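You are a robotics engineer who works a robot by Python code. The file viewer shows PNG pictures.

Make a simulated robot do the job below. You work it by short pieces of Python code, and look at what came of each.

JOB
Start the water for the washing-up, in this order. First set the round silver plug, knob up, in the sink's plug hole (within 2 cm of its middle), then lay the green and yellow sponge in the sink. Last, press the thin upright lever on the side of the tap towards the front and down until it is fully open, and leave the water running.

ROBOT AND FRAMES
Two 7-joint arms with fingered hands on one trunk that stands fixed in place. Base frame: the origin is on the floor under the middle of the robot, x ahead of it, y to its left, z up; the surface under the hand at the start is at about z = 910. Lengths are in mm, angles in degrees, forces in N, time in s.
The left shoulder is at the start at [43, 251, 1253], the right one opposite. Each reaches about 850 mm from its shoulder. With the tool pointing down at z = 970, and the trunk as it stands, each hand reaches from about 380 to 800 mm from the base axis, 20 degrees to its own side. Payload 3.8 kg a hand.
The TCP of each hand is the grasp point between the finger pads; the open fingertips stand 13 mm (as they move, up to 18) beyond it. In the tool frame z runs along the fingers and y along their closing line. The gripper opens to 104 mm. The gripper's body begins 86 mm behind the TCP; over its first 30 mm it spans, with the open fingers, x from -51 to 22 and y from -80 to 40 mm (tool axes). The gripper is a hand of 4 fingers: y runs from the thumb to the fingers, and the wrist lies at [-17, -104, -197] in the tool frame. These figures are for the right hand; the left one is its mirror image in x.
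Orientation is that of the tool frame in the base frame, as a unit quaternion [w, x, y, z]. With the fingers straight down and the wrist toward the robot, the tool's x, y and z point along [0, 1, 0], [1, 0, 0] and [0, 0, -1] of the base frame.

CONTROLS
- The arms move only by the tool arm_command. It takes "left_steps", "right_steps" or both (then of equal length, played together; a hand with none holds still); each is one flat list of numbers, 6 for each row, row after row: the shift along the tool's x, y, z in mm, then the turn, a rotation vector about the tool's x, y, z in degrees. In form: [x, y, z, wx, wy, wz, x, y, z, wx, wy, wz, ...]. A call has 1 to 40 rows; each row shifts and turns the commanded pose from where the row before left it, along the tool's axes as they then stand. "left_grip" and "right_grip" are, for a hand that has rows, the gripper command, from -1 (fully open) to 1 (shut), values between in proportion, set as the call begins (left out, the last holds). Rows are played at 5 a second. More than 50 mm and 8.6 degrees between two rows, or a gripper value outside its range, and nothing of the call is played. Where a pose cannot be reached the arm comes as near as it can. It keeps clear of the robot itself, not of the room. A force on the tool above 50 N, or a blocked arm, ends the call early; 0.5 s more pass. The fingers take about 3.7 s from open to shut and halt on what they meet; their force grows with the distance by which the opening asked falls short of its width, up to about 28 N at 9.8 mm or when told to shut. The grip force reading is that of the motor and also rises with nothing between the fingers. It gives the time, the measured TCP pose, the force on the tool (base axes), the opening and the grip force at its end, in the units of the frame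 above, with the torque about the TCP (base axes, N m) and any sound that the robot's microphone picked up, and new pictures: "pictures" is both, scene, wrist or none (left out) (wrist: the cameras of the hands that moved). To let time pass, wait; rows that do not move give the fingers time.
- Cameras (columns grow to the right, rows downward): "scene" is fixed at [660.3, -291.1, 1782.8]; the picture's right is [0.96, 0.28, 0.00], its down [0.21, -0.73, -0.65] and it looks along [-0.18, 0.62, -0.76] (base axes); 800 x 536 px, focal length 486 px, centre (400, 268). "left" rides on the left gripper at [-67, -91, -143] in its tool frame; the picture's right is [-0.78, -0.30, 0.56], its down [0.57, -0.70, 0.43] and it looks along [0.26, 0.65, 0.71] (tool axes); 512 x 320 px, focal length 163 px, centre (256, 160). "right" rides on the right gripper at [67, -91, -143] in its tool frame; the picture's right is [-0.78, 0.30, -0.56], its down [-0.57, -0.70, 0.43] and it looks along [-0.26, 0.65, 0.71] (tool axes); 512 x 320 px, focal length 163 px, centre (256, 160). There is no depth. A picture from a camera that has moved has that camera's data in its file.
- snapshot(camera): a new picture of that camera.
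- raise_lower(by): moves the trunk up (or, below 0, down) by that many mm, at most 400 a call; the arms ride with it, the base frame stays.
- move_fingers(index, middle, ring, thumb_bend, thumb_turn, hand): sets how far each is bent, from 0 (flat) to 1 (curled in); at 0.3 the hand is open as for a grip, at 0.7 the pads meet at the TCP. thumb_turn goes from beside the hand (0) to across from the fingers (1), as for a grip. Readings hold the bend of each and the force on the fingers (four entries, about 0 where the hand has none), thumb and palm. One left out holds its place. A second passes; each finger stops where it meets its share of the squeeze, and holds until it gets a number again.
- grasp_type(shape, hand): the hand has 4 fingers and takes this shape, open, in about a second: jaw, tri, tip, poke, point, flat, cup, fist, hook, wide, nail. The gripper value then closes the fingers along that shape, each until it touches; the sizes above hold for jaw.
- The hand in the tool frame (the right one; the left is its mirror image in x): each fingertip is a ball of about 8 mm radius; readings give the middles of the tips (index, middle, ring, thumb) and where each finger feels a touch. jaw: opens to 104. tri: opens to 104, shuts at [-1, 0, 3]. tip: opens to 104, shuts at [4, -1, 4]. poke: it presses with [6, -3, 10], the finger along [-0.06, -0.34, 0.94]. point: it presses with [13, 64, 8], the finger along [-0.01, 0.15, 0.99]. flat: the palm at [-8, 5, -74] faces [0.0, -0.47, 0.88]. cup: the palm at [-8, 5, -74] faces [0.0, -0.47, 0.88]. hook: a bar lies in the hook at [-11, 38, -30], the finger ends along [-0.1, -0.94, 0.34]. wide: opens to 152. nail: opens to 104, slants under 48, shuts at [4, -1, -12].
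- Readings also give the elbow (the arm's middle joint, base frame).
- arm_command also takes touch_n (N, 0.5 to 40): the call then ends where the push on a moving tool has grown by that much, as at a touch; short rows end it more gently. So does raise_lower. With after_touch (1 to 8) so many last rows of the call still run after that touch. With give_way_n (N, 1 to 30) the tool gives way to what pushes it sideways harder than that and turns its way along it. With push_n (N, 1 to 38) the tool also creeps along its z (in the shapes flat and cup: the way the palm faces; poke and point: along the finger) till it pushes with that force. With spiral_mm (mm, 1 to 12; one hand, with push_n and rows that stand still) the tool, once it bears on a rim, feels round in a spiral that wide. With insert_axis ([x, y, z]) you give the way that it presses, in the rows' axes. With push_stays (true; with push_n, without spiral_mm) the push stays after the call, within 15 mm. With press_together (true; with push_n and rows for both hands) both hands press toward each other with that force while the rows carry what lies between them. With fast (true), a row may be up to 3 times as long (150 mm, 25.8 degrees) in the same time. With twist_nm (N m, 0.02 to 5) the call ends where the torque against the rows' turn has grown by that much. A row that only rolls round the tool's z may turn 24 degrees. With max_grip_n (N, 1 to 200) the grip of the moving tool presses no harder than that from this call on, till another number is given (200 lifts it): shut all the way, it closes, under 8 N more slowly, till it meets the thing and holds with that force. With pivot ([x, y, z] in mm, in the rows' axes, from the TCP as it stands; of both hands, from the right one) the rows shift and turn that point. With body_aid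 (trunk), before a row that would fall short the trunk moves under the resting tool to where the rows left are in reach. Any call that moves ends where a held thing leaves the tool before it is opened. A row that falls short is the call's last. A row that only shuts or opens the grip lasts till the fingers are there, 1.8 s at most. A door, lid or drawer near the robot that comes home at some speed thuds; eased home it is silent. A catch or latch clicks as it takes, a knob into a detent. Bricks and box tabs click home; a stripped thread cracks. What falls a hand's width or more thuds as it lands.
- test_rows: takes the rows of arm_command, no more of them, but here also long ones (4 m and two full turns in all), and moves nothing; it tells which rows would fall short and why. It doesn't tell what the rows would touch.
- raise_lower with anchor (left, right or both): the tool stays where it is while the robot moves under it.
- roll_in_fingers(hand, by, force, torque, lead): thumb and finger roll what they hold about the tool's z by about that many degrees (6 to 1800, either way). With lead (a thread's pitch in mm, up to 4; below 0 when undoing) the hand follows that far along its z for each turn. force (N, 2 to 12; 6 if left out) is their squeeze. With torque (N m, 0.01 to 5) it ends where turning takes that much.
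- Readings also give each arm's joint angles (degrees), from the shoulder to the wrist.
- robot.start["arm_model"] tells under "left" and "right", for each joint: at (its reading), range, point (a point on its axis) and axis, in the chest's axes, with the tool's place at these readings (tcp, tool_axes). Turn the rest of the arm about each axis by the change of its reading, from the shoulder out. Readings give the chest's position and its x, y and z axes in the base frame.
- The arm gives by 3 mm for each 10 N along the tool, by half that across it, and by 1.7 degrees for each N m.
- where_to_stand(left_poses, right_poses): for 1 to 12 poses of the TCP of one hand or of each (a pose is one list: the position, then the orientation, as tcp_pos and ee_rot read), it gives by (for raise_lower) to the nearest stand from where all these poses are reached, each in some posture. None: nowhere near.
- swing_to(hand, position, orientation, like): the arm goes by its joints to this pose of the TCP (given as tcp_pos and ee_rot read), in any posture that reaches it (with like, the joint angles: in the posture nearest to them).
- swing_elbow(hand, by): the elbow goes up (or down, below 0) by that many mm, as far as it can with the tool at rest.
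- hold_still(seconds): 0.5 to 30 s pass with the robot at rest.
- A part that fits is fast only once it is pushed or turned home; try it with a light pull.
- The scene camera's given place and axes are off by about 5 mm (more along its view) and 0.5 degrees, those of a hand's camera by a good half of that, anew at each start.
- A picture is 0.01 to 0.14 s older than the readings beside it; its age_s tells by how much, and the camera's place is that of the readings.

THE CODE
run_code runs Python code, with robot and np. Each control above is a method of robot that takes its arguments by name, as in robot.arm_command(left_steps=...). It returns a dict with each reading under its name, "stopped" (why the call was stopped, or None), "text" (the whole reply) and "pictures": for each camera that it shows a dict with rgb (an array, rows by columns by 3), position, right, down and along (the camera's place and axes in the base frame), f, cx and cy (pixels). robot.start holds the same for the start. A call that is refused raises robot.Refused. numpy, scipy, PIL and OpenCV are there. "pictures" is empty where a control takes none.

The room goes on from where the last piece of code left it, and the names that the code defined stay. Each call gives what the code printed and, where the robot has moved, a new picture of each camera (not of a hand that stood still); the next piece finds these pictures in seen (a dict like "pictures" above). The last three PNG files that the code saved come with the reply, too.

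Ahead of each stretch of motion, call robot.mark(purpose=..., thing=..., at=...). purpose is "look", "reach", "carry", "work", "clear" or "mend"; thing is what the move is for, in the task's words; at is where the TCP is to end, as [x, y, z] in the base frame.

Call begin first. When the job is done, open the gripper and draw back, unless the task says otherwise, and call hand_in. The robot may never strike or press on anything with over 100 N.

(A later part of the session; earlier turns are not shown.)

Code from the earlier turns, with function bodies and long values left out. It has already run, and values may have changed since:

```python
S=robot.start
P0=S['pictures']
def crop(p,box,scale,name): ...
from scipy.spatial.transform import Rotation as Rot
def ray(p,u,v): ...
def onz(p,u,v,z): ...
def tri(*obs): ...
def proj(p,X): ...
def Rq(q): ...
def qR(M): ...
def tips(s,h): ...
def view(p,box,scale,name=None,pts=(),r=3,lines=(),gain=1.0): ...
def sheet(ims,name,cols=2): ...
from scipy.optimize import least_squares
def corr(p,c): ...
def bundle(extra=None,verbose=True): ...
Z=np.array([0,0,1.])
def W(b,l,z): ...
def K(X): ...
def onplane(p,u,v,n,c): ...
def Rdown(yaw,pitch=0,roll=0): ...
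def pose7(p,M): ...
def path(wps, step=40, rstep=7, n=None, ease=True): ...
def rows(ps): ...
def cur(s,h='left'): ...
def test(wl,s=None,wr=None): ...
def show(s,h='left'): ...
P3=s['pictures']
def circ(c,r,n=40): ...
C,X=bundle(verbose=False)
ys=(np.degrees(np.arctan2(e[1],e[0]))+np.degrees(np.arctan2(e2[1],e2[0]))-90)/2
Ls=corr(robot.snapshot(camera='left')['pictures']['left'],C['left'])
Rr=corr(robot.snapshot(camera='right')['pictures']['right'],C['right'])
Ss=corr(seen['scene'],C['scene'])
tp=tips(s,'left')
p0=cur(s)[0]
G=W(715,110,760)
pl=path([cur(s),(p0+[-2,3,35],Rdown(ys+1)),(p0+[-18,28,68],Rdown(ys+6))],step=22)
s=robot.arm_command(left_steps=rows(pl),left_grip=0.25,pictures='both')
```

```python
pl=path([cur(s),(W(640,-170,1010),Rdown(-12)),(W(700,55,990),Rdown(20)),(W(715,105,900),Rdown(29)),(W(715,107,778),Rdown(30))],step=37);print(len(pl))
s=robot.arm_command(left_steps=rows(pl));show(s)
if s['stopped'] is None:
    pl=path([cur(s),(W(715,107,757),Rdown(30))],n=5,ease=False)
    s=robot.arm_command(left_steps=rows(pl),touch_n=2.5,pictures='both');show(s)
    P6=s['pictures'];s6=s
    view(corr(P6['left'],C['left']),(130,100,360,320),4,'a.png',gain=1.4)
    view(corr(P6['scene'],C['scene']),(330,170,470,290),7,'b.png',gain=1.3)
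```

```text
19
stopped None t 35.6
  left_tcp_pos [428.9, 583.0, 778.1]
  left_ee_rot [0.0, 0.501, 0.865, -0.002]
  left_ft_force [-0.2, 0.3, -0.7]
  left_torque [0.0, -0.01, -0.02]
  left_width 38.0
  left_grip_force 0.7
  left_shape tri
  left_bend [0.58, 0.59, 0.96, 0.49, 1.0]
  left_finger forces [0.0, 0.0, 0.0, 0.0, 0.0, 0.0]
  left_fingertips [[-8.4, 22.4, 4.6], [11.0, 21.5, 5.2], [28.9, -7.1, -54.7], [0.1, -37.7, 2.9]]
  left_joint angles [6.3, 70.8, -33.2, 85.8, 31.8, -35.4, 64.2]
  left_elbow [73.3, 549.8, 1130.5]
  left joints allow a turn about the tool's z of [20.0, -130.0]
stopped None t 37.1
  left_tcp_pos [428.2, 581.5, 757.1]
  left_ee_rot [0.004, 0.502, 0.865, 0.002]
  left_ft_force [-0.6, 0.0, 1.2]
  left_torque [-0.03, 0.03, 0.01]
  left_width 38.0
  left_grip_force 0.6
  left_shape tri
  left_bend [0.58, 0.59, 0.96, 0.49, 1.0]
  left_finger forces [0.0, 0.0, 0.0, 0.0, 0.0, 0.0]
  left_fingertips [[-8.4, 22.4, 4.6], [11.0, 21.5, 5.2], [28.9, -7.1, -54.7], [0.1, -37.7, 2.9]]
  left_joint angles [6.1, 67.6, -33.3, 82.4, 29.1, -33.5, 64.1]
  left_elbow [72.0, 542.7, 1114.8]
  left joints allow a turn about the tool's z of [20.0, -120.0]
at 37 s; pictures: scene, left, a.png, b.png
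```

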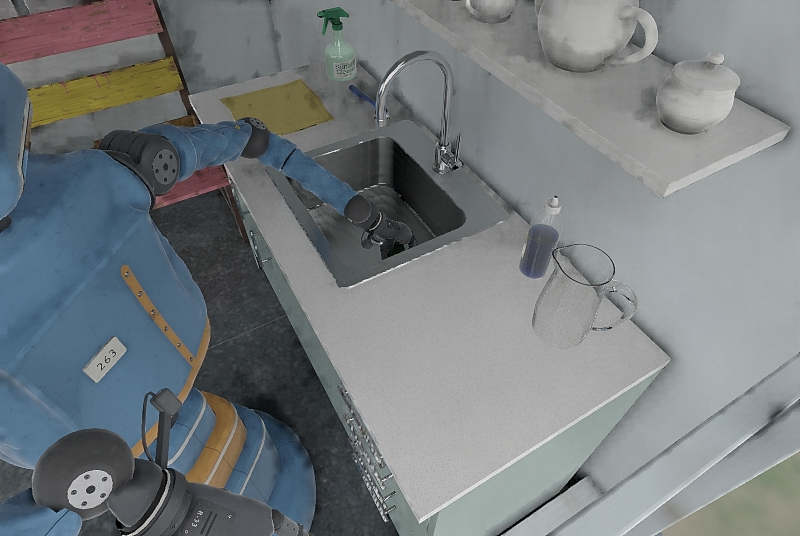

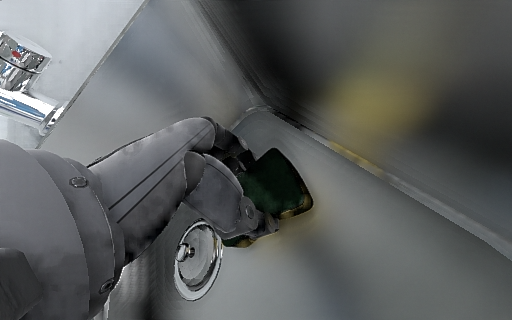

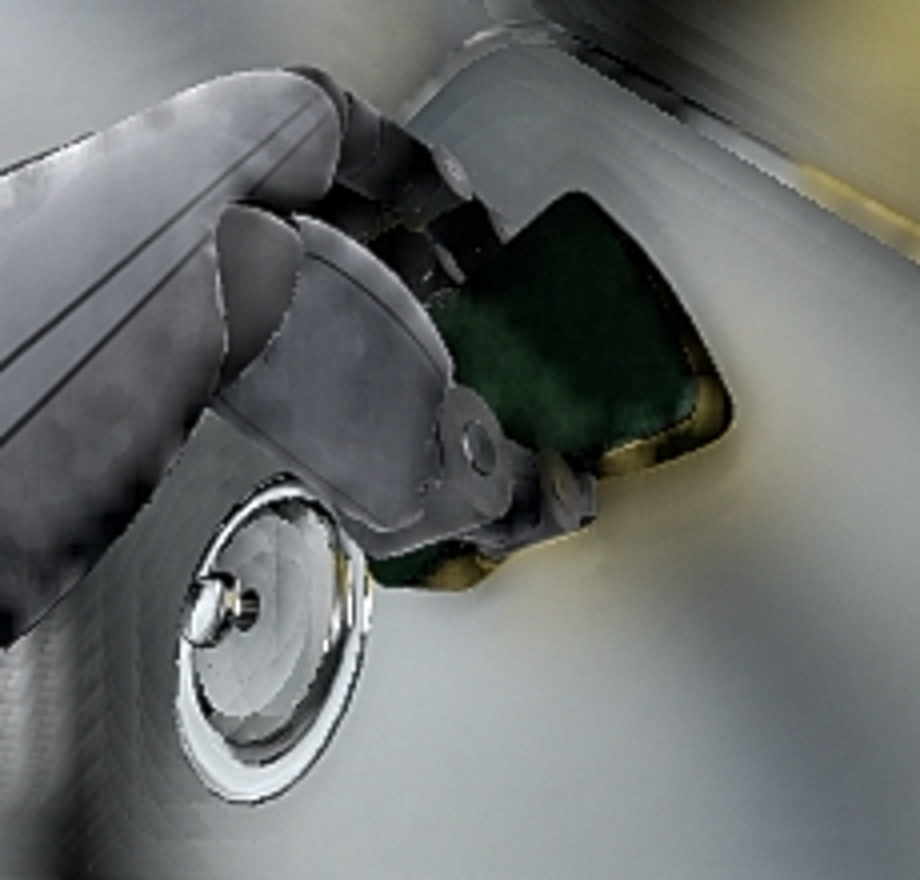

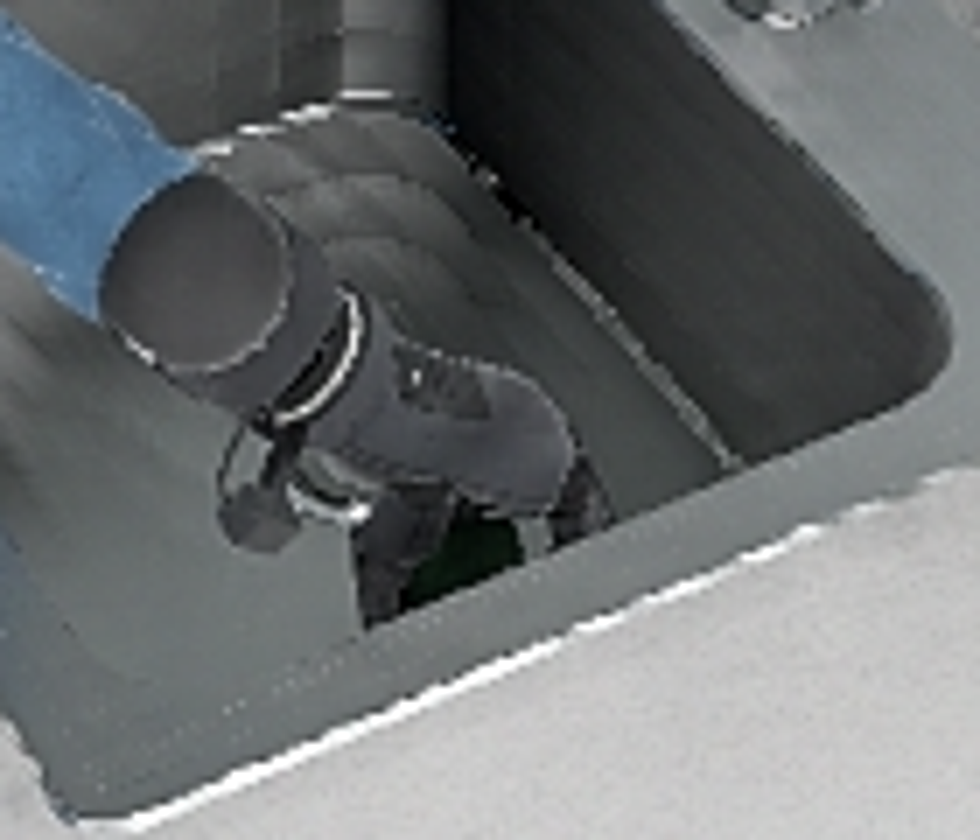

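```python
def cam(p,c): return corr(p,C[c])
lv=[X['levtop'],X['levbase'],X['bodytop']]
print([K(a) for a in lv])
sheet([view(cam(P3['left'],'left'),(100,0,220,100),6,pts=lv),view(cam(P6['left'],'left'),(0,0,100,140),6,pts=lv)],'a.png')
sheet([view(cam(P6['scene'],'scene'),(425,125,475,185),14,pts=lv),view(cam(P0['left'],'left'),(180,210,230,270),14,pts=lv)],'b.png')
```

```text
[array([ 920.6,  159.6, 1063.1]), array([924.3, 165.5, 973.5]), array([918.1, 221.5, 993. ])]
at 37 s; pictures: a.png, b.png
```

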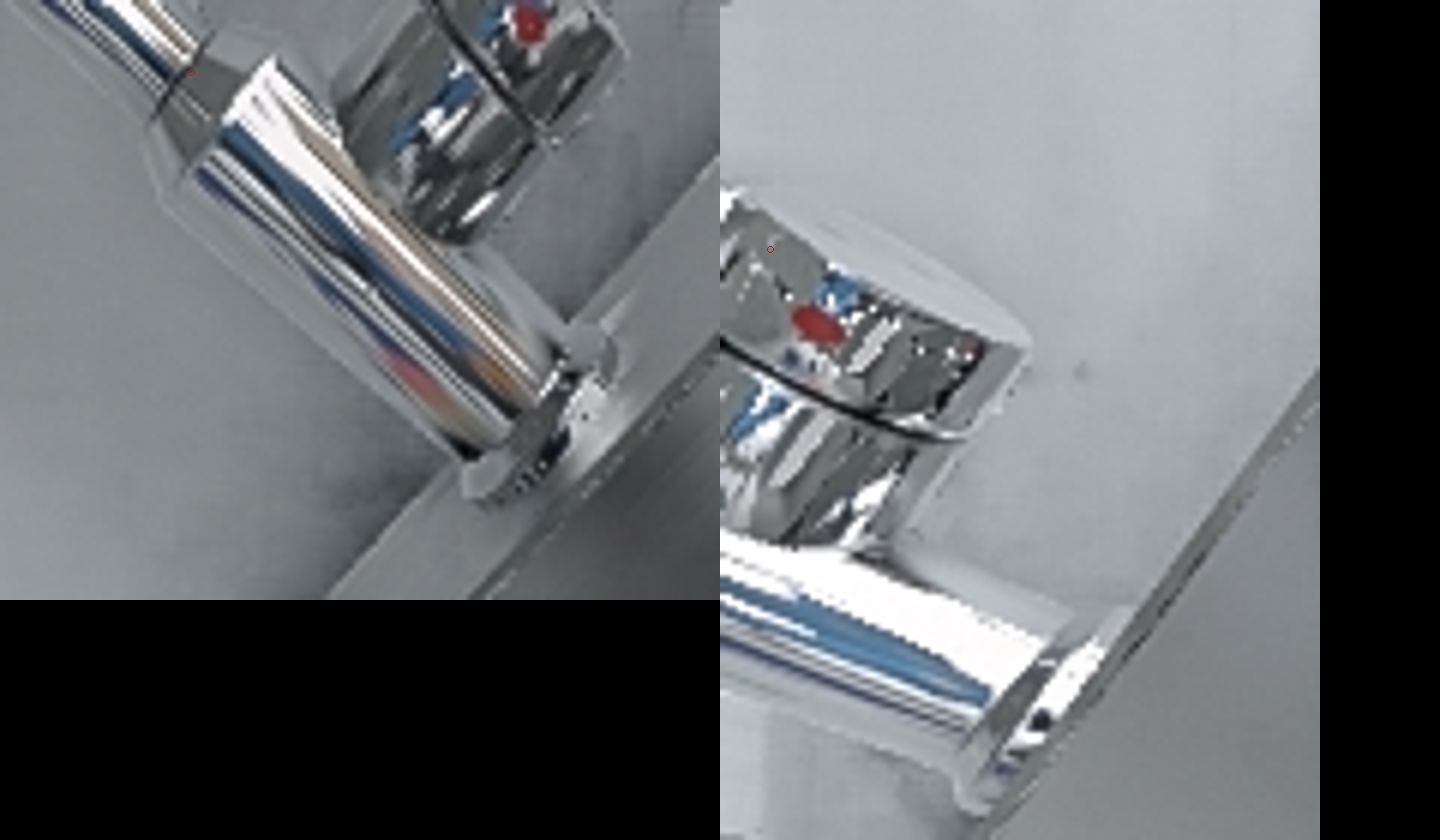

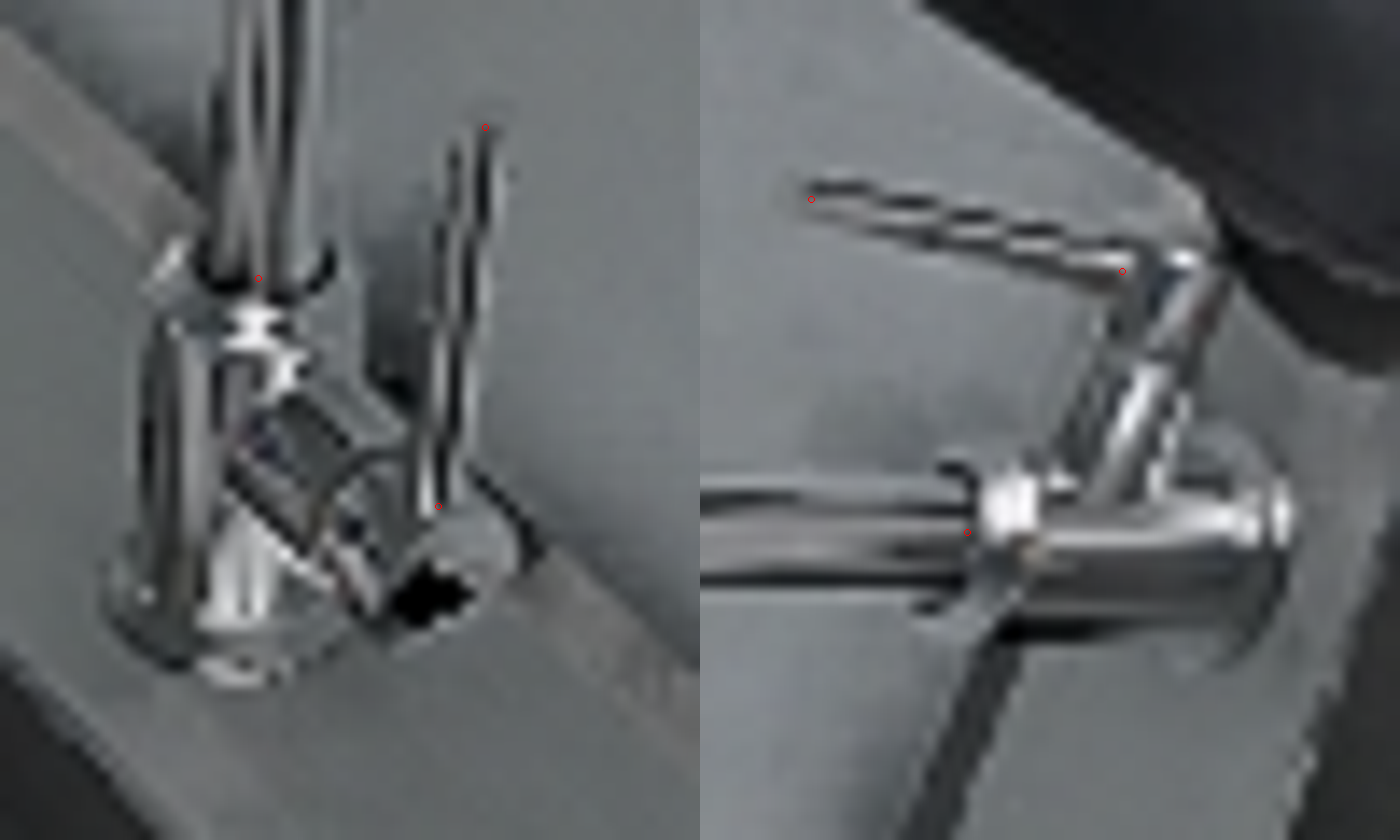

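```python
rd,e=tri((cam(P3['left'],'left'),100+529/6,23/6),(cam(P6['left'],'left'),98/6,325/6));print('red dot',K(rd),e)
def ring_l(b,l,z,r): return [W(b+r*np.cos(a),l,z+r*np.sin(a)) for a in np.linspace(0,2*np.pi,30)]
def tapmodel(b=920,l=221,z=957):
    return [ring_l(b,l-45,z,18),ring_l(b,l-65,z,18),circ(W(b,l,916),26),circ(W(b,l,993),16),[W(b,l,916),W(b,l,1150)],[W(b,l-56,z),W(b,l-61,1063)]]
m=tapmodel()
sheet([view(cam(P3['left'],'left'),(100,0,220,100),6,lines=m),view(cam(P6['left'],'left'),(0,0,100,140),6,lines=m)],'a.png')
sheet([view(cam(P6['scene'],'scene'),(425,125,475,185),14,lines=m),view(cam(P0['left'],'left'),(180,210,230,270),14,lines=m)],'b.png')
AM=S['arm_model']['left']
def fk(q,s):
    pts=np.array(AM['point']+[AM['tcp']],float);ax=np.array(AM['axis'],float);Rt=np.array(AM['tool_axes']).T
    for i in range(7):
        r=Rot.from_rotvec(ax[i]*np.radians(q[i]-AM['at'][i])).as_matrix()
        pts[i+1:]=(pts[i+1:]-pts[i])@r.T+pts[i];ax[i+1:]=ax[i+1:]@r.T;Rt=r@Rt
    Rc=np.array(s['chest axes']).T
    return pts@Rc.T+s['chest position'],Rc@Rt
pts,Rt=fk(s['left_joint angles'],s);print(pts[-1],s['left_tcp_pos'],pts[3],s['left_elbow'])
spout=[W(920,221,z) for z in np.arange(920,1166,15)]+[W(822+98*np.cos(a),221,1165+98*np.sin(a)) for a in np.linspace(0,np.pi,22)]+[W(724,221,z) for z in (1150,1135,1120)]
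spout=np.array(spout)
view(cam(P6['scene'],'scene'),(350,35,490,190),6,'c.png',lines=[spout])
```

```text
red dot [904.8 167.1 961.2] [0.2, 0.2]
[425.2 580.8 759.2] [428.2, 581.5, 757.1] [  73.8  540.6 1117.3] [72.0, 542.7, 1114.8]
at 37 s; pictures: a.png, b.png, c.png
```

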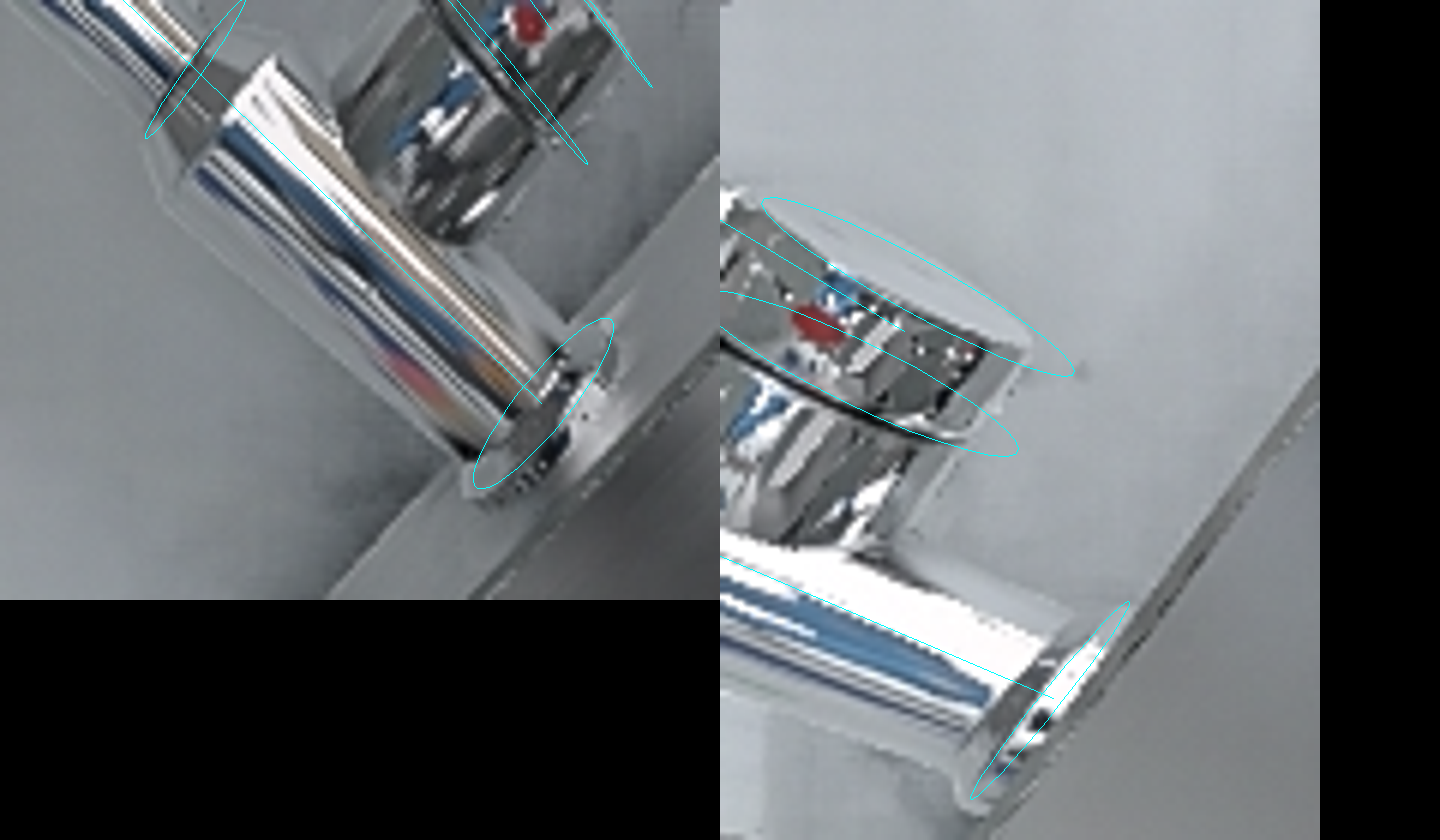

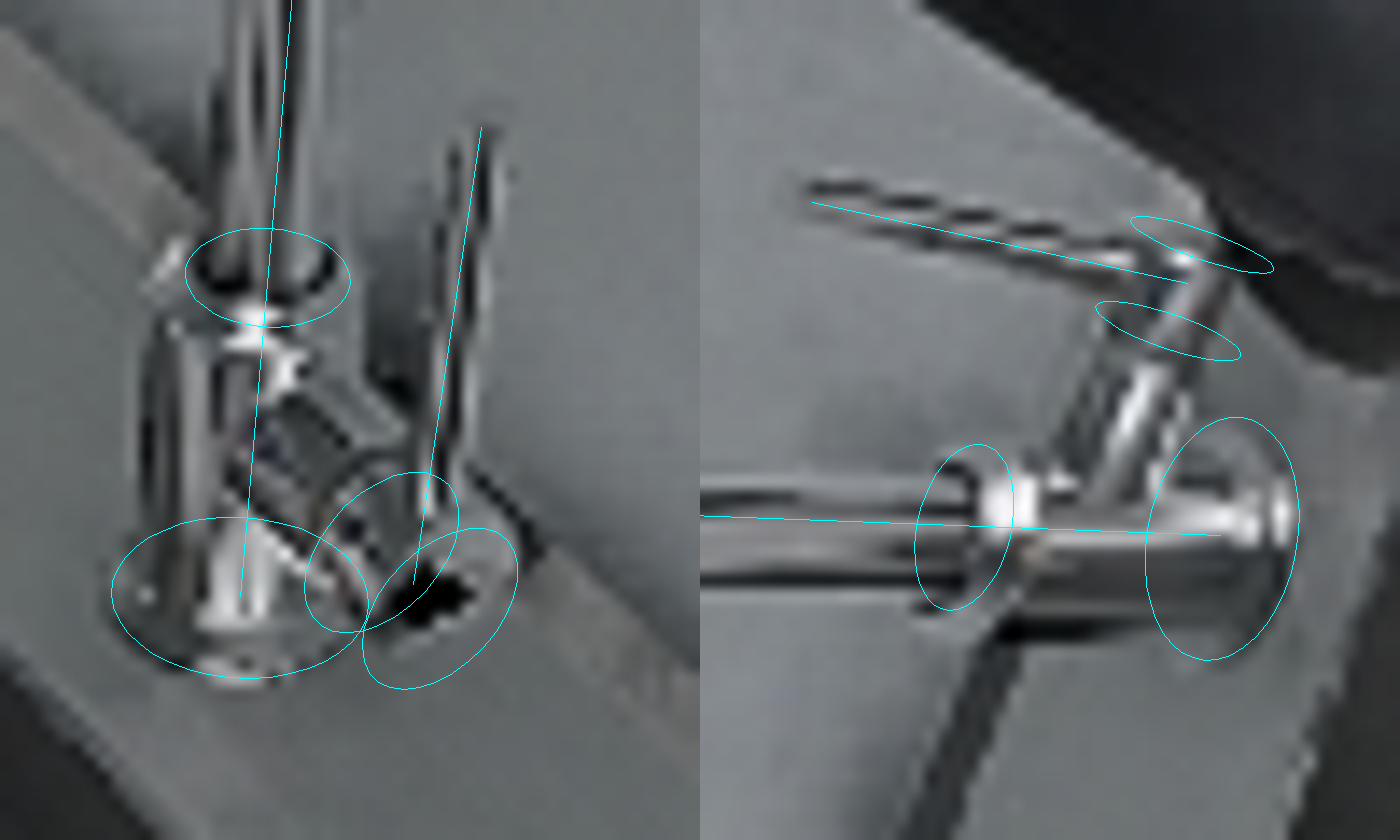

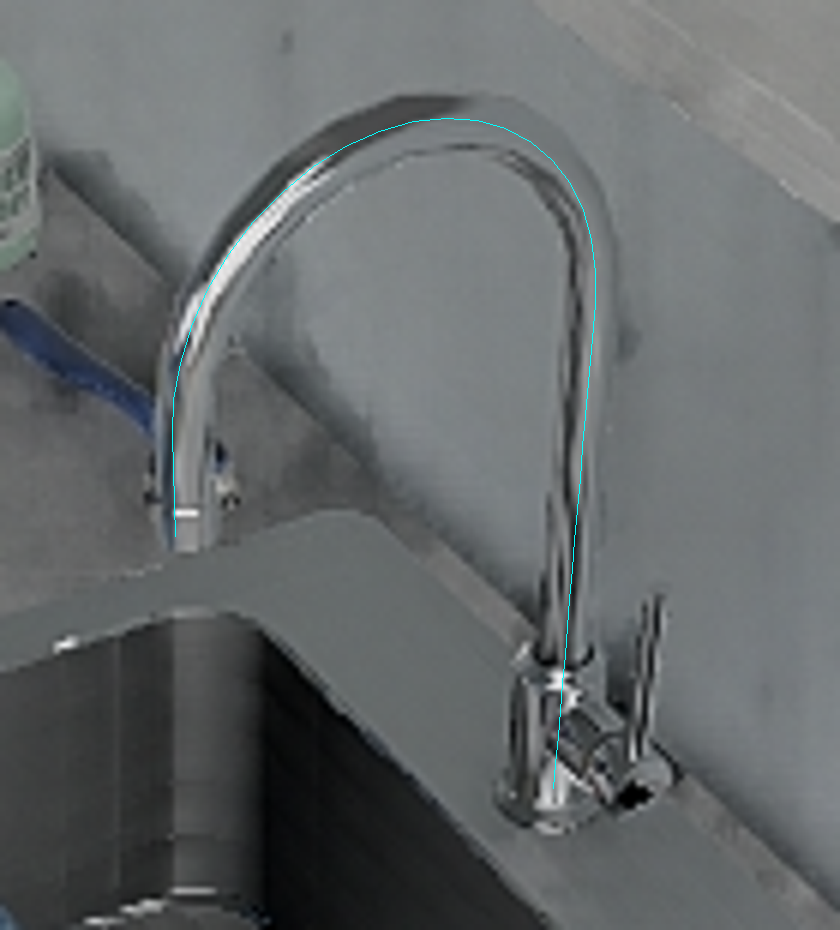

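```python
PV=np.array([921,165,961.]);RC=85;OFF=14
fd=np.array([0.01,0.15,0.99]);fd/=np.linalg.norm(fd);ftip=np.array([-13,63,0.]);fc=ftip-10*fd
def cpt(th,r=RC,off=OFF):
    t=np.radians(th);return W(PV[0]-r*np.sin(t)+off*np.cos(t),161,PV[2]+r*np.cos(t)+off*np.sin(t))
def segd(Pn,a,b):
    t=np.clip((Pn-a)@(b-a)/((b-a)@(b-a)),0,1);return np.linalg.norm(Pn-a-t[:,None]*(b-a),axis=1).min()
rng=np.array(AM['range'])
def ik(p,M,q0):
    def f(q):
        pts,Rt=fk(q,s);return np.r_[pts[-1]-p,np.degrees(Rot.from_matrix(Rt@M.T).as_rotvec())*3,(q-q0)*0.02]
    r=least_squares(f,np.clip(q0,rng[:,0]+1,rng[:,1]-1),bounds=rng.T);return r.x,np.linalg.norm(r.fun[:6])
stream=np.array([W(726,221,z) for z in range(760,1120,15)])
sh=fk(s['left_joint angles'],s)[0][1]
def worst(w):
    d=np.linalg.norm(w-sh);u=(w-sh)/d;a=(323**2-345**2+d*d)/(2*d) if 0 else (323**2-299**2+d*d)/(2*d);h=np.sqrt(max(323**2-a*a,0))
    e1=np.cross(Z,u);e1/=np.linalg.norm(e1);e2=np.cross(u,e1)
    return min(segd(spout,sh+a*u+h*(np.cos(t)*e1+np.sin(t)*e2),w) for t in np.radians(np.arange(-90,61,15)))-45-12
for yaw,pit,rol in [(75,30,0),(95,37,0),(75,25,25),(70,20,35),(65,20,45),(80,25,30),(70,30,35),(60,30,45),(85,30,20)]:
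    M=Rdown(yaw,pit,rol);print((yaw,pit,rol),'finger',K(M@fd).round(2).tolist(),'y',K(M[:,1]).round(2).tolist())
    q=np.array(s['left_joint angles'])
    for th in (0,45,95):
        p=cpt(th)-M@fc;q,e=ik(p,M,q);pts,_=fk(q,s);c=p+M@[-67,-91,-143]
        print('   ',th,'wrist',K(pts[5]),'cam',K(c),'q',q.round(0),round(e,1),'clear',round(worst(pts[5])),'stream',round(min(segd(stream,pts[3],pts[5]),segd(stream,pts[5],p+M@[17,0,-60]))-45))
```

```text
(75, 30, 0) finger [0.54, 0.32, -0.78] y [0.75, 0.43, 0.5]
    0 wrist [ 714.5   69.2 1124.7] cam [ 789.4   15.5 1085. ] q [ 37.  61. -28.  74.  -1. -76.  82.] 0.0 clear 61 stream 81
    45 wrist [ 650.3   69.2 1109.7] cam [ 725.2   15.5 1070. ] q [ 24.  68. -26.  92.   2. -86.  92.] 0.0 clear 91 stream 49
    95 wrist [ 614.6   69.2 1046.2] cam [ 689.5   15.5 1006.6] q [ 16.  66. -28.  95.  -2. -86. 101.] 0.0 clear 112 stream 33
(95, 37, 0) finger [0.45, 0.55, -0.7] y [0.52, 0.61, 0.6]
    0 wrist [ 754.1   -6.7 1095.2] cam [ 845.8  -28.  1060.5] q [ 56.  46. -41.  48. -16. -87.  92.] 0.0 clear 111 stream 123
    45 wrist [ 689.9   -6.7 1080.2] cam [ 781.6  -28.  1045.5] q [  43.   53.  -39.   72.  -12. -101.   96.] 0.0 clear 112 stream 78
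    95 wrist [ 654.2   -6.7 1016.7] cam [746.  -28.  982.1] q [  35.   51.  -40.   75.  -12. -102.  104.] 0.0 clear 128 stream 62
(75, 25, 25) finger [0.23, 0.63, -0.74] y [0.79, 0.45, 0.42]
    0 wrist [ 763.5    3.2 1140.6] cam [ 831.4  -19.5 1070.2] q [ 60.  49. -43.  51.  -6. -90.  63.] 0.0 clear 99 stream 121
    45 wrist [ 699.4    3.2 1125.6] cam [ 767.2  -19.5 1055.2] q [  47.   57.  -40.   75.   -1. -103.   70.] 0.0 clear 102 stream 74
    95 wrist [ 663.7    3.2 1062.2] cam [731.5 -19.5 991.8] q [  38.   56.  -41.   79.   -0. -104.   78.] 0.0 clear 115 stream 57
(70, 20, 35) finger [0.14, 0.7, -0.7] y [0.85, 0.39, 0.34]
    0 wrist [ 775.3   -3.7 1149. ] cam [ 831.2  -19.7 1067.3] q [ 65.  47. -47.  44.  -4. -90.  53.] 0.0 clear 107 stream 125
    45 wrist [ 711.1   -3.7 1134. ] cam [ 767.   -19.7 1052.3] q [  52.   56.  -44.   71.    1. -105.   59.] 0.0 clear 102 stream 78
    95 wrist [ 675.4   -3.7 1070.6] cam [731.3 -19.7 988.8] q [  43.   56.  -44.   76.    2. -106.   68.] 0.0 clear 114 stream 59
(65, 20, 45) finger [0.12, 0.79, -0.6] y [0.88, 0.32, 0.34]
    0 wrist [ 776.5  -13.8 1133.1] cam [ 826.9  -18.5 1046.5] q [ 67.  44. -51.  39.  -8. -90.  48.] 0.0 clear 119 stream 128
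    45 wrist [ 712.4  -13.8 1118.1] cam [ 762.7  -18.5 1031.5] q [  54.   54.  -49.   68.   -3. -106.   53.] 0.0 clear 109 stream 81
    95 wrist [ 676.7  -13.8 1054.7] cam [727.  -18.5 968. ] q [  45.   54.  -49.   73.   -2. -108.   61.] 0.0 clear 121 stream 63
(80, 25, 30) finger [0.12, 0.7, -0.71] y [0.74, 0.52, 0.42]
    0 wrist [ 788.6  -22.7 1135.9] cam [ 855.5  -32.2 1061.6] q [ 72.  39. -53.  26.  -6. -87.  65.] 0.1 clear 140 stream 132
    45 wrist [ 724.5  -22.8 1120.9] cam [ 791.3  -32.2 1046.6] q [  57.   52.  -50.   63.   -0. -107.   69.] 0.0 clear 114 stream 86
    95 wrist [ 688.8  -22.8 1057.4] cam [755.6 -32.2 983.1] q [  48.   52.  -49.   68.    1. -108.   78.] 0.0 clear 123 stream 68
(70, 30, 35) finger [0.24, 0.75, -0.62] y [0.79, 0.36, 0.5]
    0 wrist [ 762.    -9.8 1110.3] cam [ 830.2  -20.2 1037.4] q [ 61.  46. -47.  46. -12. -89.  62.] 0.0 clear 113 stream 123
    45 wrist [ 697.8   -9.9 1095.3] cam [ 766.   -20.2 1022.4] q [  48.   55.  -46.   71.   -8. -104.   66.] 0.0 clear 111 stream 77
    95 wrist [ 662.1   -9.9 1031.8] cam [730.3 -20.2 958.9] q [  40.   53.  -46.   74.   -8. -106.   75.] 0.0 clear 125 stream 60
(60, 30, 45) finger [0.28, 0.8, -0.52] y [0.84, 0.22, 0.5]
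    0 wrist [ 750.3   -2.4 1095.6] cam [ 814.    -7.7 1018.3] q [ 57.  49. -48.  51. -15. -89.  56.] 0.0 clear 107 stream 118
    45 wrist [ 686.2   -2.4 1080.6] cam [ 749.8   -7.7 1003.3] q [  45.   56.  -46.   74.  -11. -103.   60.] 0.0 clear 110 stream 72
    95 wrist [ 650.5   -2.4 1017.2] cam [714.1  -7.7 939.8] q [  38.   55.  -47.   76.  -12. -105.   68.] 0.0 clear 127 stream 55
(85, 30, 20) finger [0.23, 0.65, -0.73] y [0.67, 0.55, 0.5]
    0 wrist [ 776.1  -17.8 1123.8] cam [ 854.1  -31.6 1062.1] q [ 66.  43. -48.  37.  -9. -89.  74.] 0.0 clear 125 stream 129
    45 wrist [ 712.   -17.8 1108.8] cam [ 789.9  -31.6 1047.1] q [  52.   52.  -45.   67.   -4. -105.   79.] 0.0 clear 113 stream 83
    95 wrist [ 676.3  -17.8 1045.3] cam [754.2 -31.6 983.6] q [  43.   52.  -45.   71.   -3. -107.   87.] 0.0 clear 124 stream 66
at 37 s; pictures: none, as the robot has not moved
```

```python
ML=Rdown(72,20,30);print(K(ML[:,0]).round(2).tolist(),K(ML[:,1]).round(2).tolist(),K(ML@fd).round(2).tolist())
p0=cur(s)[0]
pre=W(922,108,1062)-ML@fc
wp=[(p0+[0,0,55],Rdown(31)),(W(735,112,910),Rdown(45,3,5)),(W(800,100,1000),Rdown(62,13,20)),(pre,ML)]
pl=path([cur(s)]+wp,step=36)
q=np.array(s['left_joint angles'])
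for p,M in pl:
    w=p+M@[17,-104,-197];print(K(p),'wrist',K(w),'cam',K(p+M@[-67,-91,-143]),'fing',K(p+M@[11,56,4]),round(worst(w)))
print(test(wp+[(cpt(th)-ML@fc,ML) for th in (-5,15,30,45,60,75,90,100)],s))
def handcam(p,M):
    return dict(position=p+M@[-67,-91,-143],right=M@[-.78,-.30,.56],down=M@[.57,-.70,.43],along=M@[.26,.65,.71],f=163,cx=256,cy=160)
for p,M in pl[-6:]: print([proj(handcam(p,M),a) for a in lv])
```

```text
[-0.54, 0.7, 0.47] [0.84, 0.42, 0.34] [0.16, 0.64, -0.75]
[714.3 105.9 757.1] wrist [617.5 151.3 953.2] cam [607.9  66.5 899.7] fing [771.3 101.6 753.5] 106
[714.3 105.9 773. ] wrist [617.7 150.7 969.4] cam [608.3  66.  915.8] fing [771.3 101.7 769.3] 101
[714.3 105.9 804.6] wrist [ 617.8  148.5 1001.5] cam [609.4  63.9 947.6] fing [771.3 102.6 800.6] 93
[716.2 106.6 836.5] wrist [ 617.3  143.6 1033.4] cam [612.4  59.2 978.7] fing [773.2 105.5 832.8] 87
[722.7 108.8 869. ] wrist [ 617.4  132.6 1064.6] cam [ 620.5   49.5 1007.8] fing [779.7 112.5 866.4] 86
[731.4 111.3 899.1] wrist [ 619.4  118.2 1092.3] cam [ 631.9   37.8 1032.9] fing [787.9 120.4 898.2] 88
[740.9 112.2 924.7] wrist [ 623.8  102.1 1114.7] cam [ 644.3   25.5 1052.6] fing [796.4 125.8 925.8] 93
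[754.  110.  948.1] wrist [ 632.6   79.3 1133. ] cam [ 660.8    8.4 1067.3] fing [808.2 127.8 951.9] 97
[770.1 106.1 969.4] wrist [ 645.9   52.4 1147.2] cam [ 681.7  -11.  1077.6] fing [822.6 127.6 976.5] 100
[787.9 102.  988.7] wrist [ 663.4   25.3 1157.5] cam [ 706.1  -29.6 1084.6] fing [838.3 127.  999.1] 103
[ 806.5   99.3 1005.5] wrist [ 684.4    1.3 1164.9] cam [ 733.   -44.7 1089.7] fing [ 854.5  127.2 1019.2] 105
[ 827.6   97.8 1020.5] wrist [ 710.8  -20.3 1169.9] cam [ 764.3  -57.  1092.8] fing [ 873.   128.4 1037.1] 110
[ 851.2   97.  1033.4] wrist [ 742.3  -40.3 1171.9] cam [ 799.5  -67.1 1093.5] fing [ 893.8  129.8 1053. ] 123
[ 863.7   96.8 1039.1] wrist [ 759.5  -49.7 1171.8] cam [ 818.2  -71.3 1092.8] fing [ 904.8  130.5 1060.1] 135
every row is in reach
left fingertips at the last pose, as now bent (base frame): [[453.0, 679.0, 936.0], [435.0, 680.0, 945.0], [434.0, 631.0, 993.0], [429.0, 625.0, 921.0]]
[array([181.7, 105.1]), array([228.4, 132.9]), array([204.3, 147.6])]
[array([197.8, 118. ]), array([243.2, 141.9]), array([220. , 155.5])]
[array([211.2, 129.1]), array([256.4, 150.2]), array([233.6, 162.6])]
[array([222.3, 140.5]), array([268.6, 159.4]), array([245.7, 170.2])]
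[array([231.3, 153.2]), array([279.7, 170.1]), array([256.5, 178.9])]
[array([235.1, 160.1]), array([284.7, 176.2]), array([261.4, 183.6])]
at 37 s; pictures: scene
```

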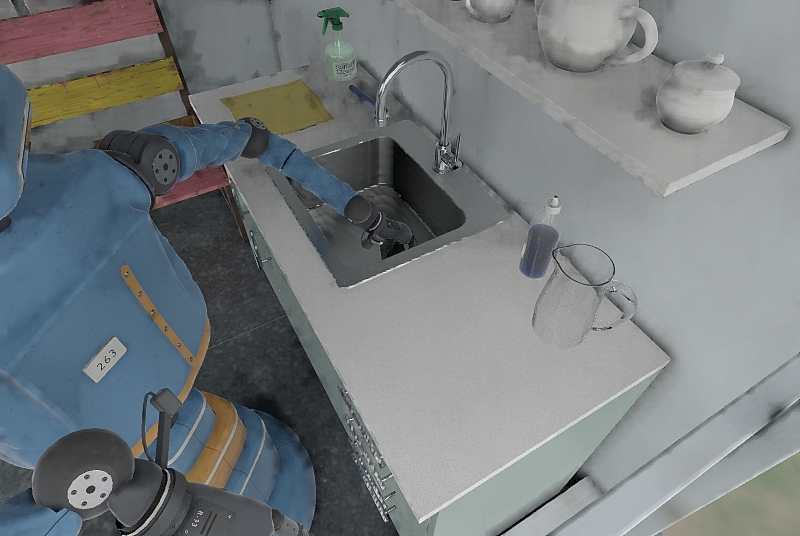

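```python
robot.mark(purpose='clear',thing='green and yellow sponge',at=[float(a) for a in p0])
s=robot.arm_command(left_steps=[0]*6,left_grip=-0.7);show(s)
if s['left_width']>72:
    p0=cur(s)[0];pre=W(908,95,1055)-ML@fc
    robot.mark(purpose='reach',thing='thin upright lever of the tap',at=[float(a) for a in cpt(-5)-ML@fc])
    wp=[(p0+[0,0,55],Rdown(30.5)),(W(735,108,910),Rdown(45,3,5)),(W(795,95,995),Rdown(62,13,20)),(pre,ML)]
    pl=path([cur(s)]+wp,step=36,rstep=6.5)
    s=robot.arm_command(left_steps=rows(pl));show(s)
    if s['stopped'] is None:
        s=robot.grasp_type(shape='point',hand='left');show(s)
        P7={c:robot.snapshot(camera=c)['pictures'][c] for c in('left','scene')};s7=s
        m=tapmodel(921,221,961)
        view(cam(P7['left'],'left'),(170,80,340,230),7,'a.png',lines=m,pts=tips(s,'left'),gain=1.2)
        view(cam(P7['scene'],'scene'),(340,80,520,280),5,'b.png',pts=tips(s,'left'),gain=1.3)
```

```text
stopped None t 37.9
  left_tcp_pos [427.9, 581.8, 756.7]
  left_ee_rot [0.003, 0.502, 0.865, 0.001]
  left_ft_force [0.7, -0.2, 0.2]
  left_mean force [0.13, -0.1, 0.43]
  left_torque [0.02, -0.01, -0.01]
  left_width 88.6
  left_grip_force 0.1
  left_shape tri
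  left_bend [0.36, 0.36, 0.95, 0.37, 0.98]
  left_finger forces [0.0, 0.1, 0.1, 0.1, 0.0, 0.1]
  left_fingertips [[-12.4, 52.3, 4.0], [10.6, 52.3, 4.0], [30.5, -7.4, -53.6], [-0.4, -53.1, 2.6]]
  left_joint angles [6.1, 67.7, -33.3, 82.4, 29.0, -33.5, 64.2]
  left_elbow [72.0, 542.7, 1114.8]
  left joints allow a turn about the tool's z of [20.0, -120.0]
stopped None t 41.5
  left_tcp_pos [540.2, 663.7, 1032.8]
  left_ee_rot [-0.227, 0.1, 0.947, 0.205]
  left_ft_force [0.4, 0.5, -0.5]
  left_torque [0.0, -0.01, -0.04]
  left_width 85.9
  left_grip_force 0.0
  left_shape tri
  left_bend [0.36, 0.36, 0.95, 0.37, 0.98]
  left_finger forces [0.0, 0.1, 0.0, 0.0, 0.0, 0.1]
  left_fingertips [[-11.9, 50.8, 3.8], [11.5, 52.5, 4.1], [30.5, -7.4, -53.6], [-0.4, -53.1, 2.6]]
  left_joint angles [64.5, 43.0, -43.5, 52.4, -6.5, -99.8, 56.5]
  left_elbow [270.5, 455.2, 1150.9]
  left joints allow a turn about the tool's z of [100.0, -20.0]
stopped None t 43.1
  left_tcp_pos [540.1, 663.7, 1032.8]
  left_ee_rot [-0.226, 0.1, 0.947, 0.205]
  left_ft_force [0.6, -0.2, 1.2]
  left_torque [0.02, -0.02, -0.03]
  left_width 0.2
  left_grip_force 0.0
  left_shape point
  left_bend [0.28, 0.98, 0.98, 0.98, 0.83]
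  left_finger forces [0.0, 0.1, 0.0, 0.0, 0.0, 0.1]
  left_fingertips [[-12.7, 65.0, -0.5], [10.8, -6.8, -53.7], [30.4, -10.2, -58.4], [-21.5, 31.9, -26.5]]
  left_joint angles [64.5, 43.1, -43.5, 52.4, -6.5, -99.8, 56.5]
  left_elbow [270.5, 455.2, 1150.9]
at 43 s; pictures: scene, left, a.png, b.png
```

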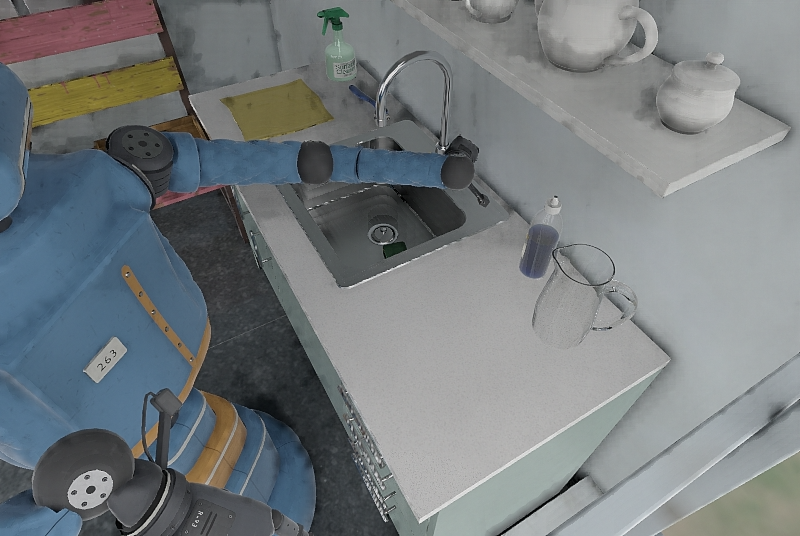

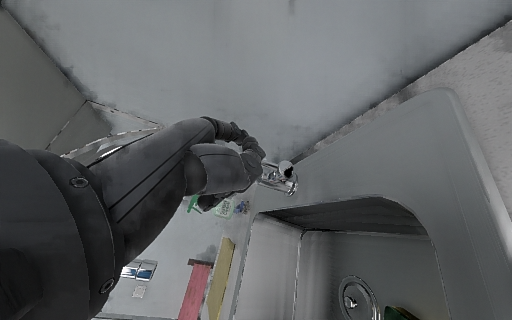

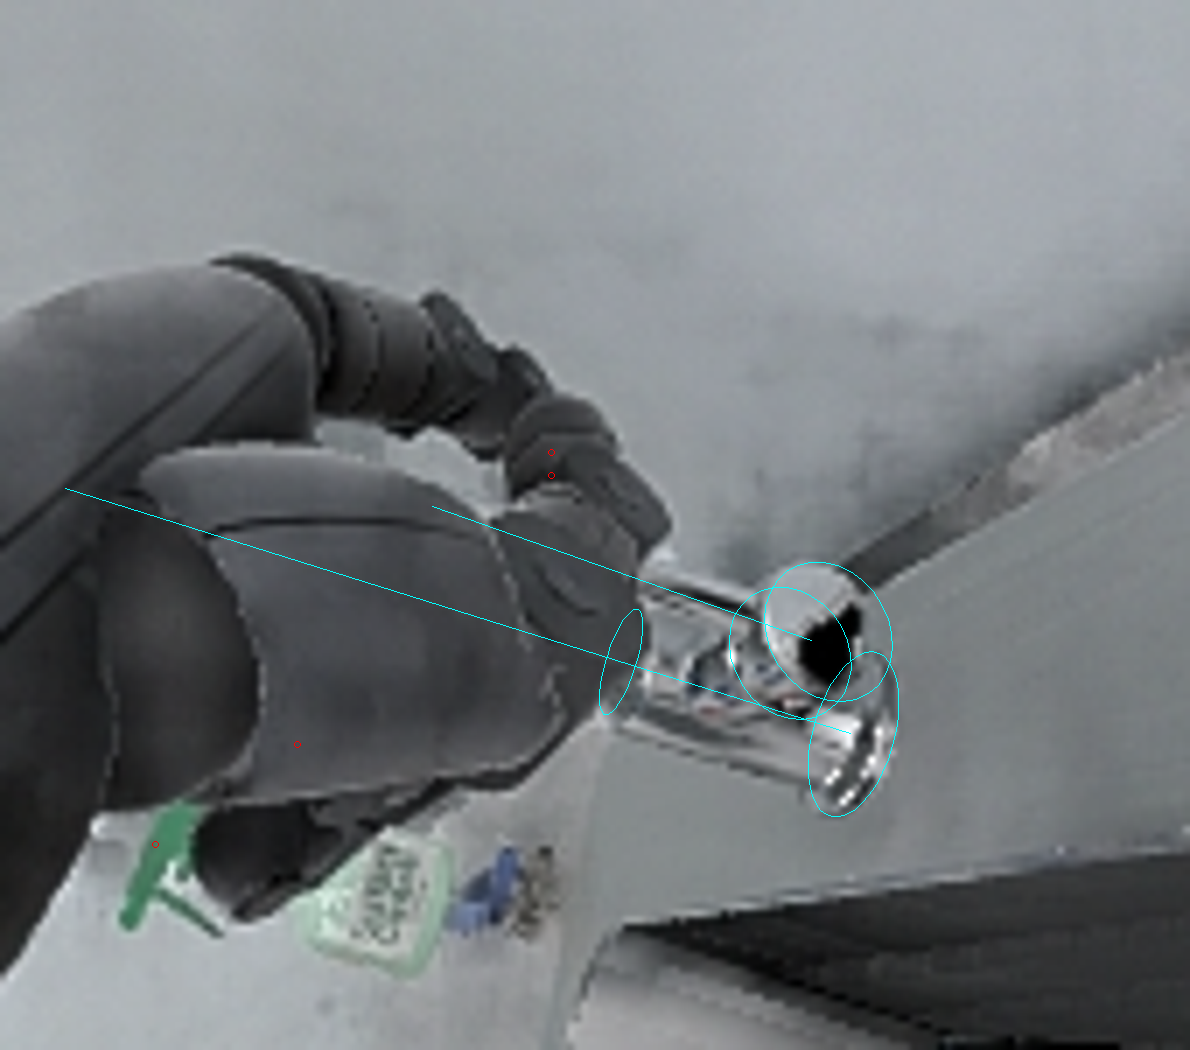

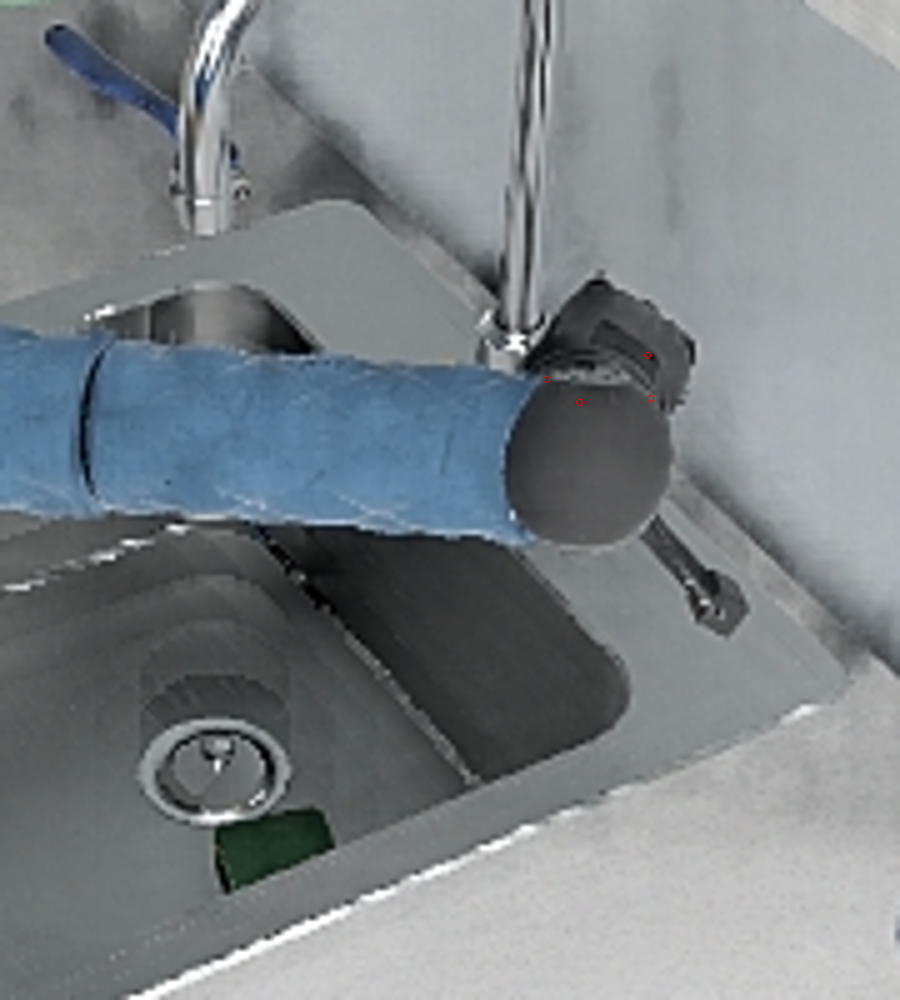

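```python
ft=np.array([-12.7,65,-0.5])
def ball(th,r=82,off=11.5,l=166):
    t=np.radians(th);return W(PV[0]-r*np.sin(t)+off*np.cos(t),l,PV[2]+r*np.cos(t)+off*np.sin(t))
def tipang(s):
    k=K(tips(s,'left')[0]);d=np.array([PV[0]-k[0],k[2]-PV[2]]);R_=np.linalg.norm(d)
    return k,round(np.degrees(np.arctan2(d[0],d[1])+np.arcsin(11.5/R_)),1)
print(tipang(s))
robot.mark(purpose='reach',thing='thin upright lever of the tap',at=[float(a) for a in ball(0,off=20)-ML@ft])
pl=path([cur(s),(W(939,135,1048)-ML@ft,ML),(ball(0,off=20)-ML@ft,ML)],step=18)
s=robot.arm_command(left_steps=rows(pl));show(s);print(tipang(s))
if s['stopped'] is None and max(s['left_finger forces'])<1:
    robot.mark(purpose='work',thing='thin upright lever of the tap',at=[float(a) for a in ball(90)-ML@ft])
    pl=[cur(s)]+[(ball(th)-ML@ft,ML) for th in np.arange(-3,42.1,3)]
    s=robot.arm_command(left_steps=rows(pl),touch_n=9,pictures='both');show(s);print(tipang(s))
    P8=s['pictures'];s8=s
    def lever(th):
        t=np.radians(th);return [W(*PV),W(PV[0]-103*np.sin(t),160,PV[2]+103*np.cos(t))]
    view(cam(P8['left'],'left'),(170,60,340,210),7,'a.png',lines=[lever(tipang(s)[1])],pts=tips(s,'left')[:1],gain=1.2)
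    view(cam(P8['scene'],'scene'),(340,80,520,280),5,'b.png',pts=tips(s,'left')[:1],gain=1.3)
```

```text
(array([ 912.7,  103.4, 1049.6]), np.float64(12.8))
stopped None t 44.7
  left_tcp_pos [515.5, 727.4, 1025.7]
  left_ee_rot [-0.226, 0.105, 0.946, 0.206]
  left_ft_force [-0.4, 0.0, -0.9]
  left_torque [0.01, -0.02, -0.01]
  left_width 0.2
  left_grip_force 0.1
  left_shape point
  left_bend [0.29, 1.0, 1.0, 1.0, 0.87]
  left_finger forces [0.0, 0.0, 0.1, 0.1, 0.0, 0.0]
  left_fingertips [[-13.1, 63.0, 0.4], [11.5, -7.3, -56.3], [29.3, -9.0, -61.6], [-17.6, 30.1, -27.0]]
  left_joint angles [62.7, 48.0, -41.3, 48.6, -5.0, -91.0, 54.5]
  left_elbow [251.7, 477.3, 1156.4]
  left joints allow a turn about the tool's z of [90.0, -20.0]
(array([ 939.4,  164.5, 1040.8]), np.float64(-4.9))
stopped None t 48.3
  left_tcp_pos [469.7, 684.6, 1013.8]
  left_ee_rot [-0.225, 0.103, 0.946, 0.208]
  left_ft_force [4.1, 6.0, 4.1]
  left_torque [0.08, -0.06, 0.02]
  left_width 0.2
  left_grip_force 0.1
  left_shape point
  left_bend [0.29, 1.0, 1.0, 1.0, 0.87]
  left_finger forces [7.8, 0.0, 0.0, 0.0, 0.1, 0.1]
  left_fingertips [[-13.2, 63.8, -1.4], [11.5, -7.3, -56.3], [29.3, -9.0, -61.6], [-17.6, 30.1, -27.0]]
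  left_touch [[-13.7, 59.3, -1.3], None, None, None]
  left_joint angles [49.5, 57.2, -39.7, 74.6, 1.4, -105.1, 61.4]
  left_elbow [194.5, 508.0, 1139.1]
  left joints allow a turn about the tool's z of [120.0, -50.0]
(array([ 877.3,  166.2, 1030.9]), np.float64(40.0))
at 49 s; pictures: scene, left, a.png, b.png
```

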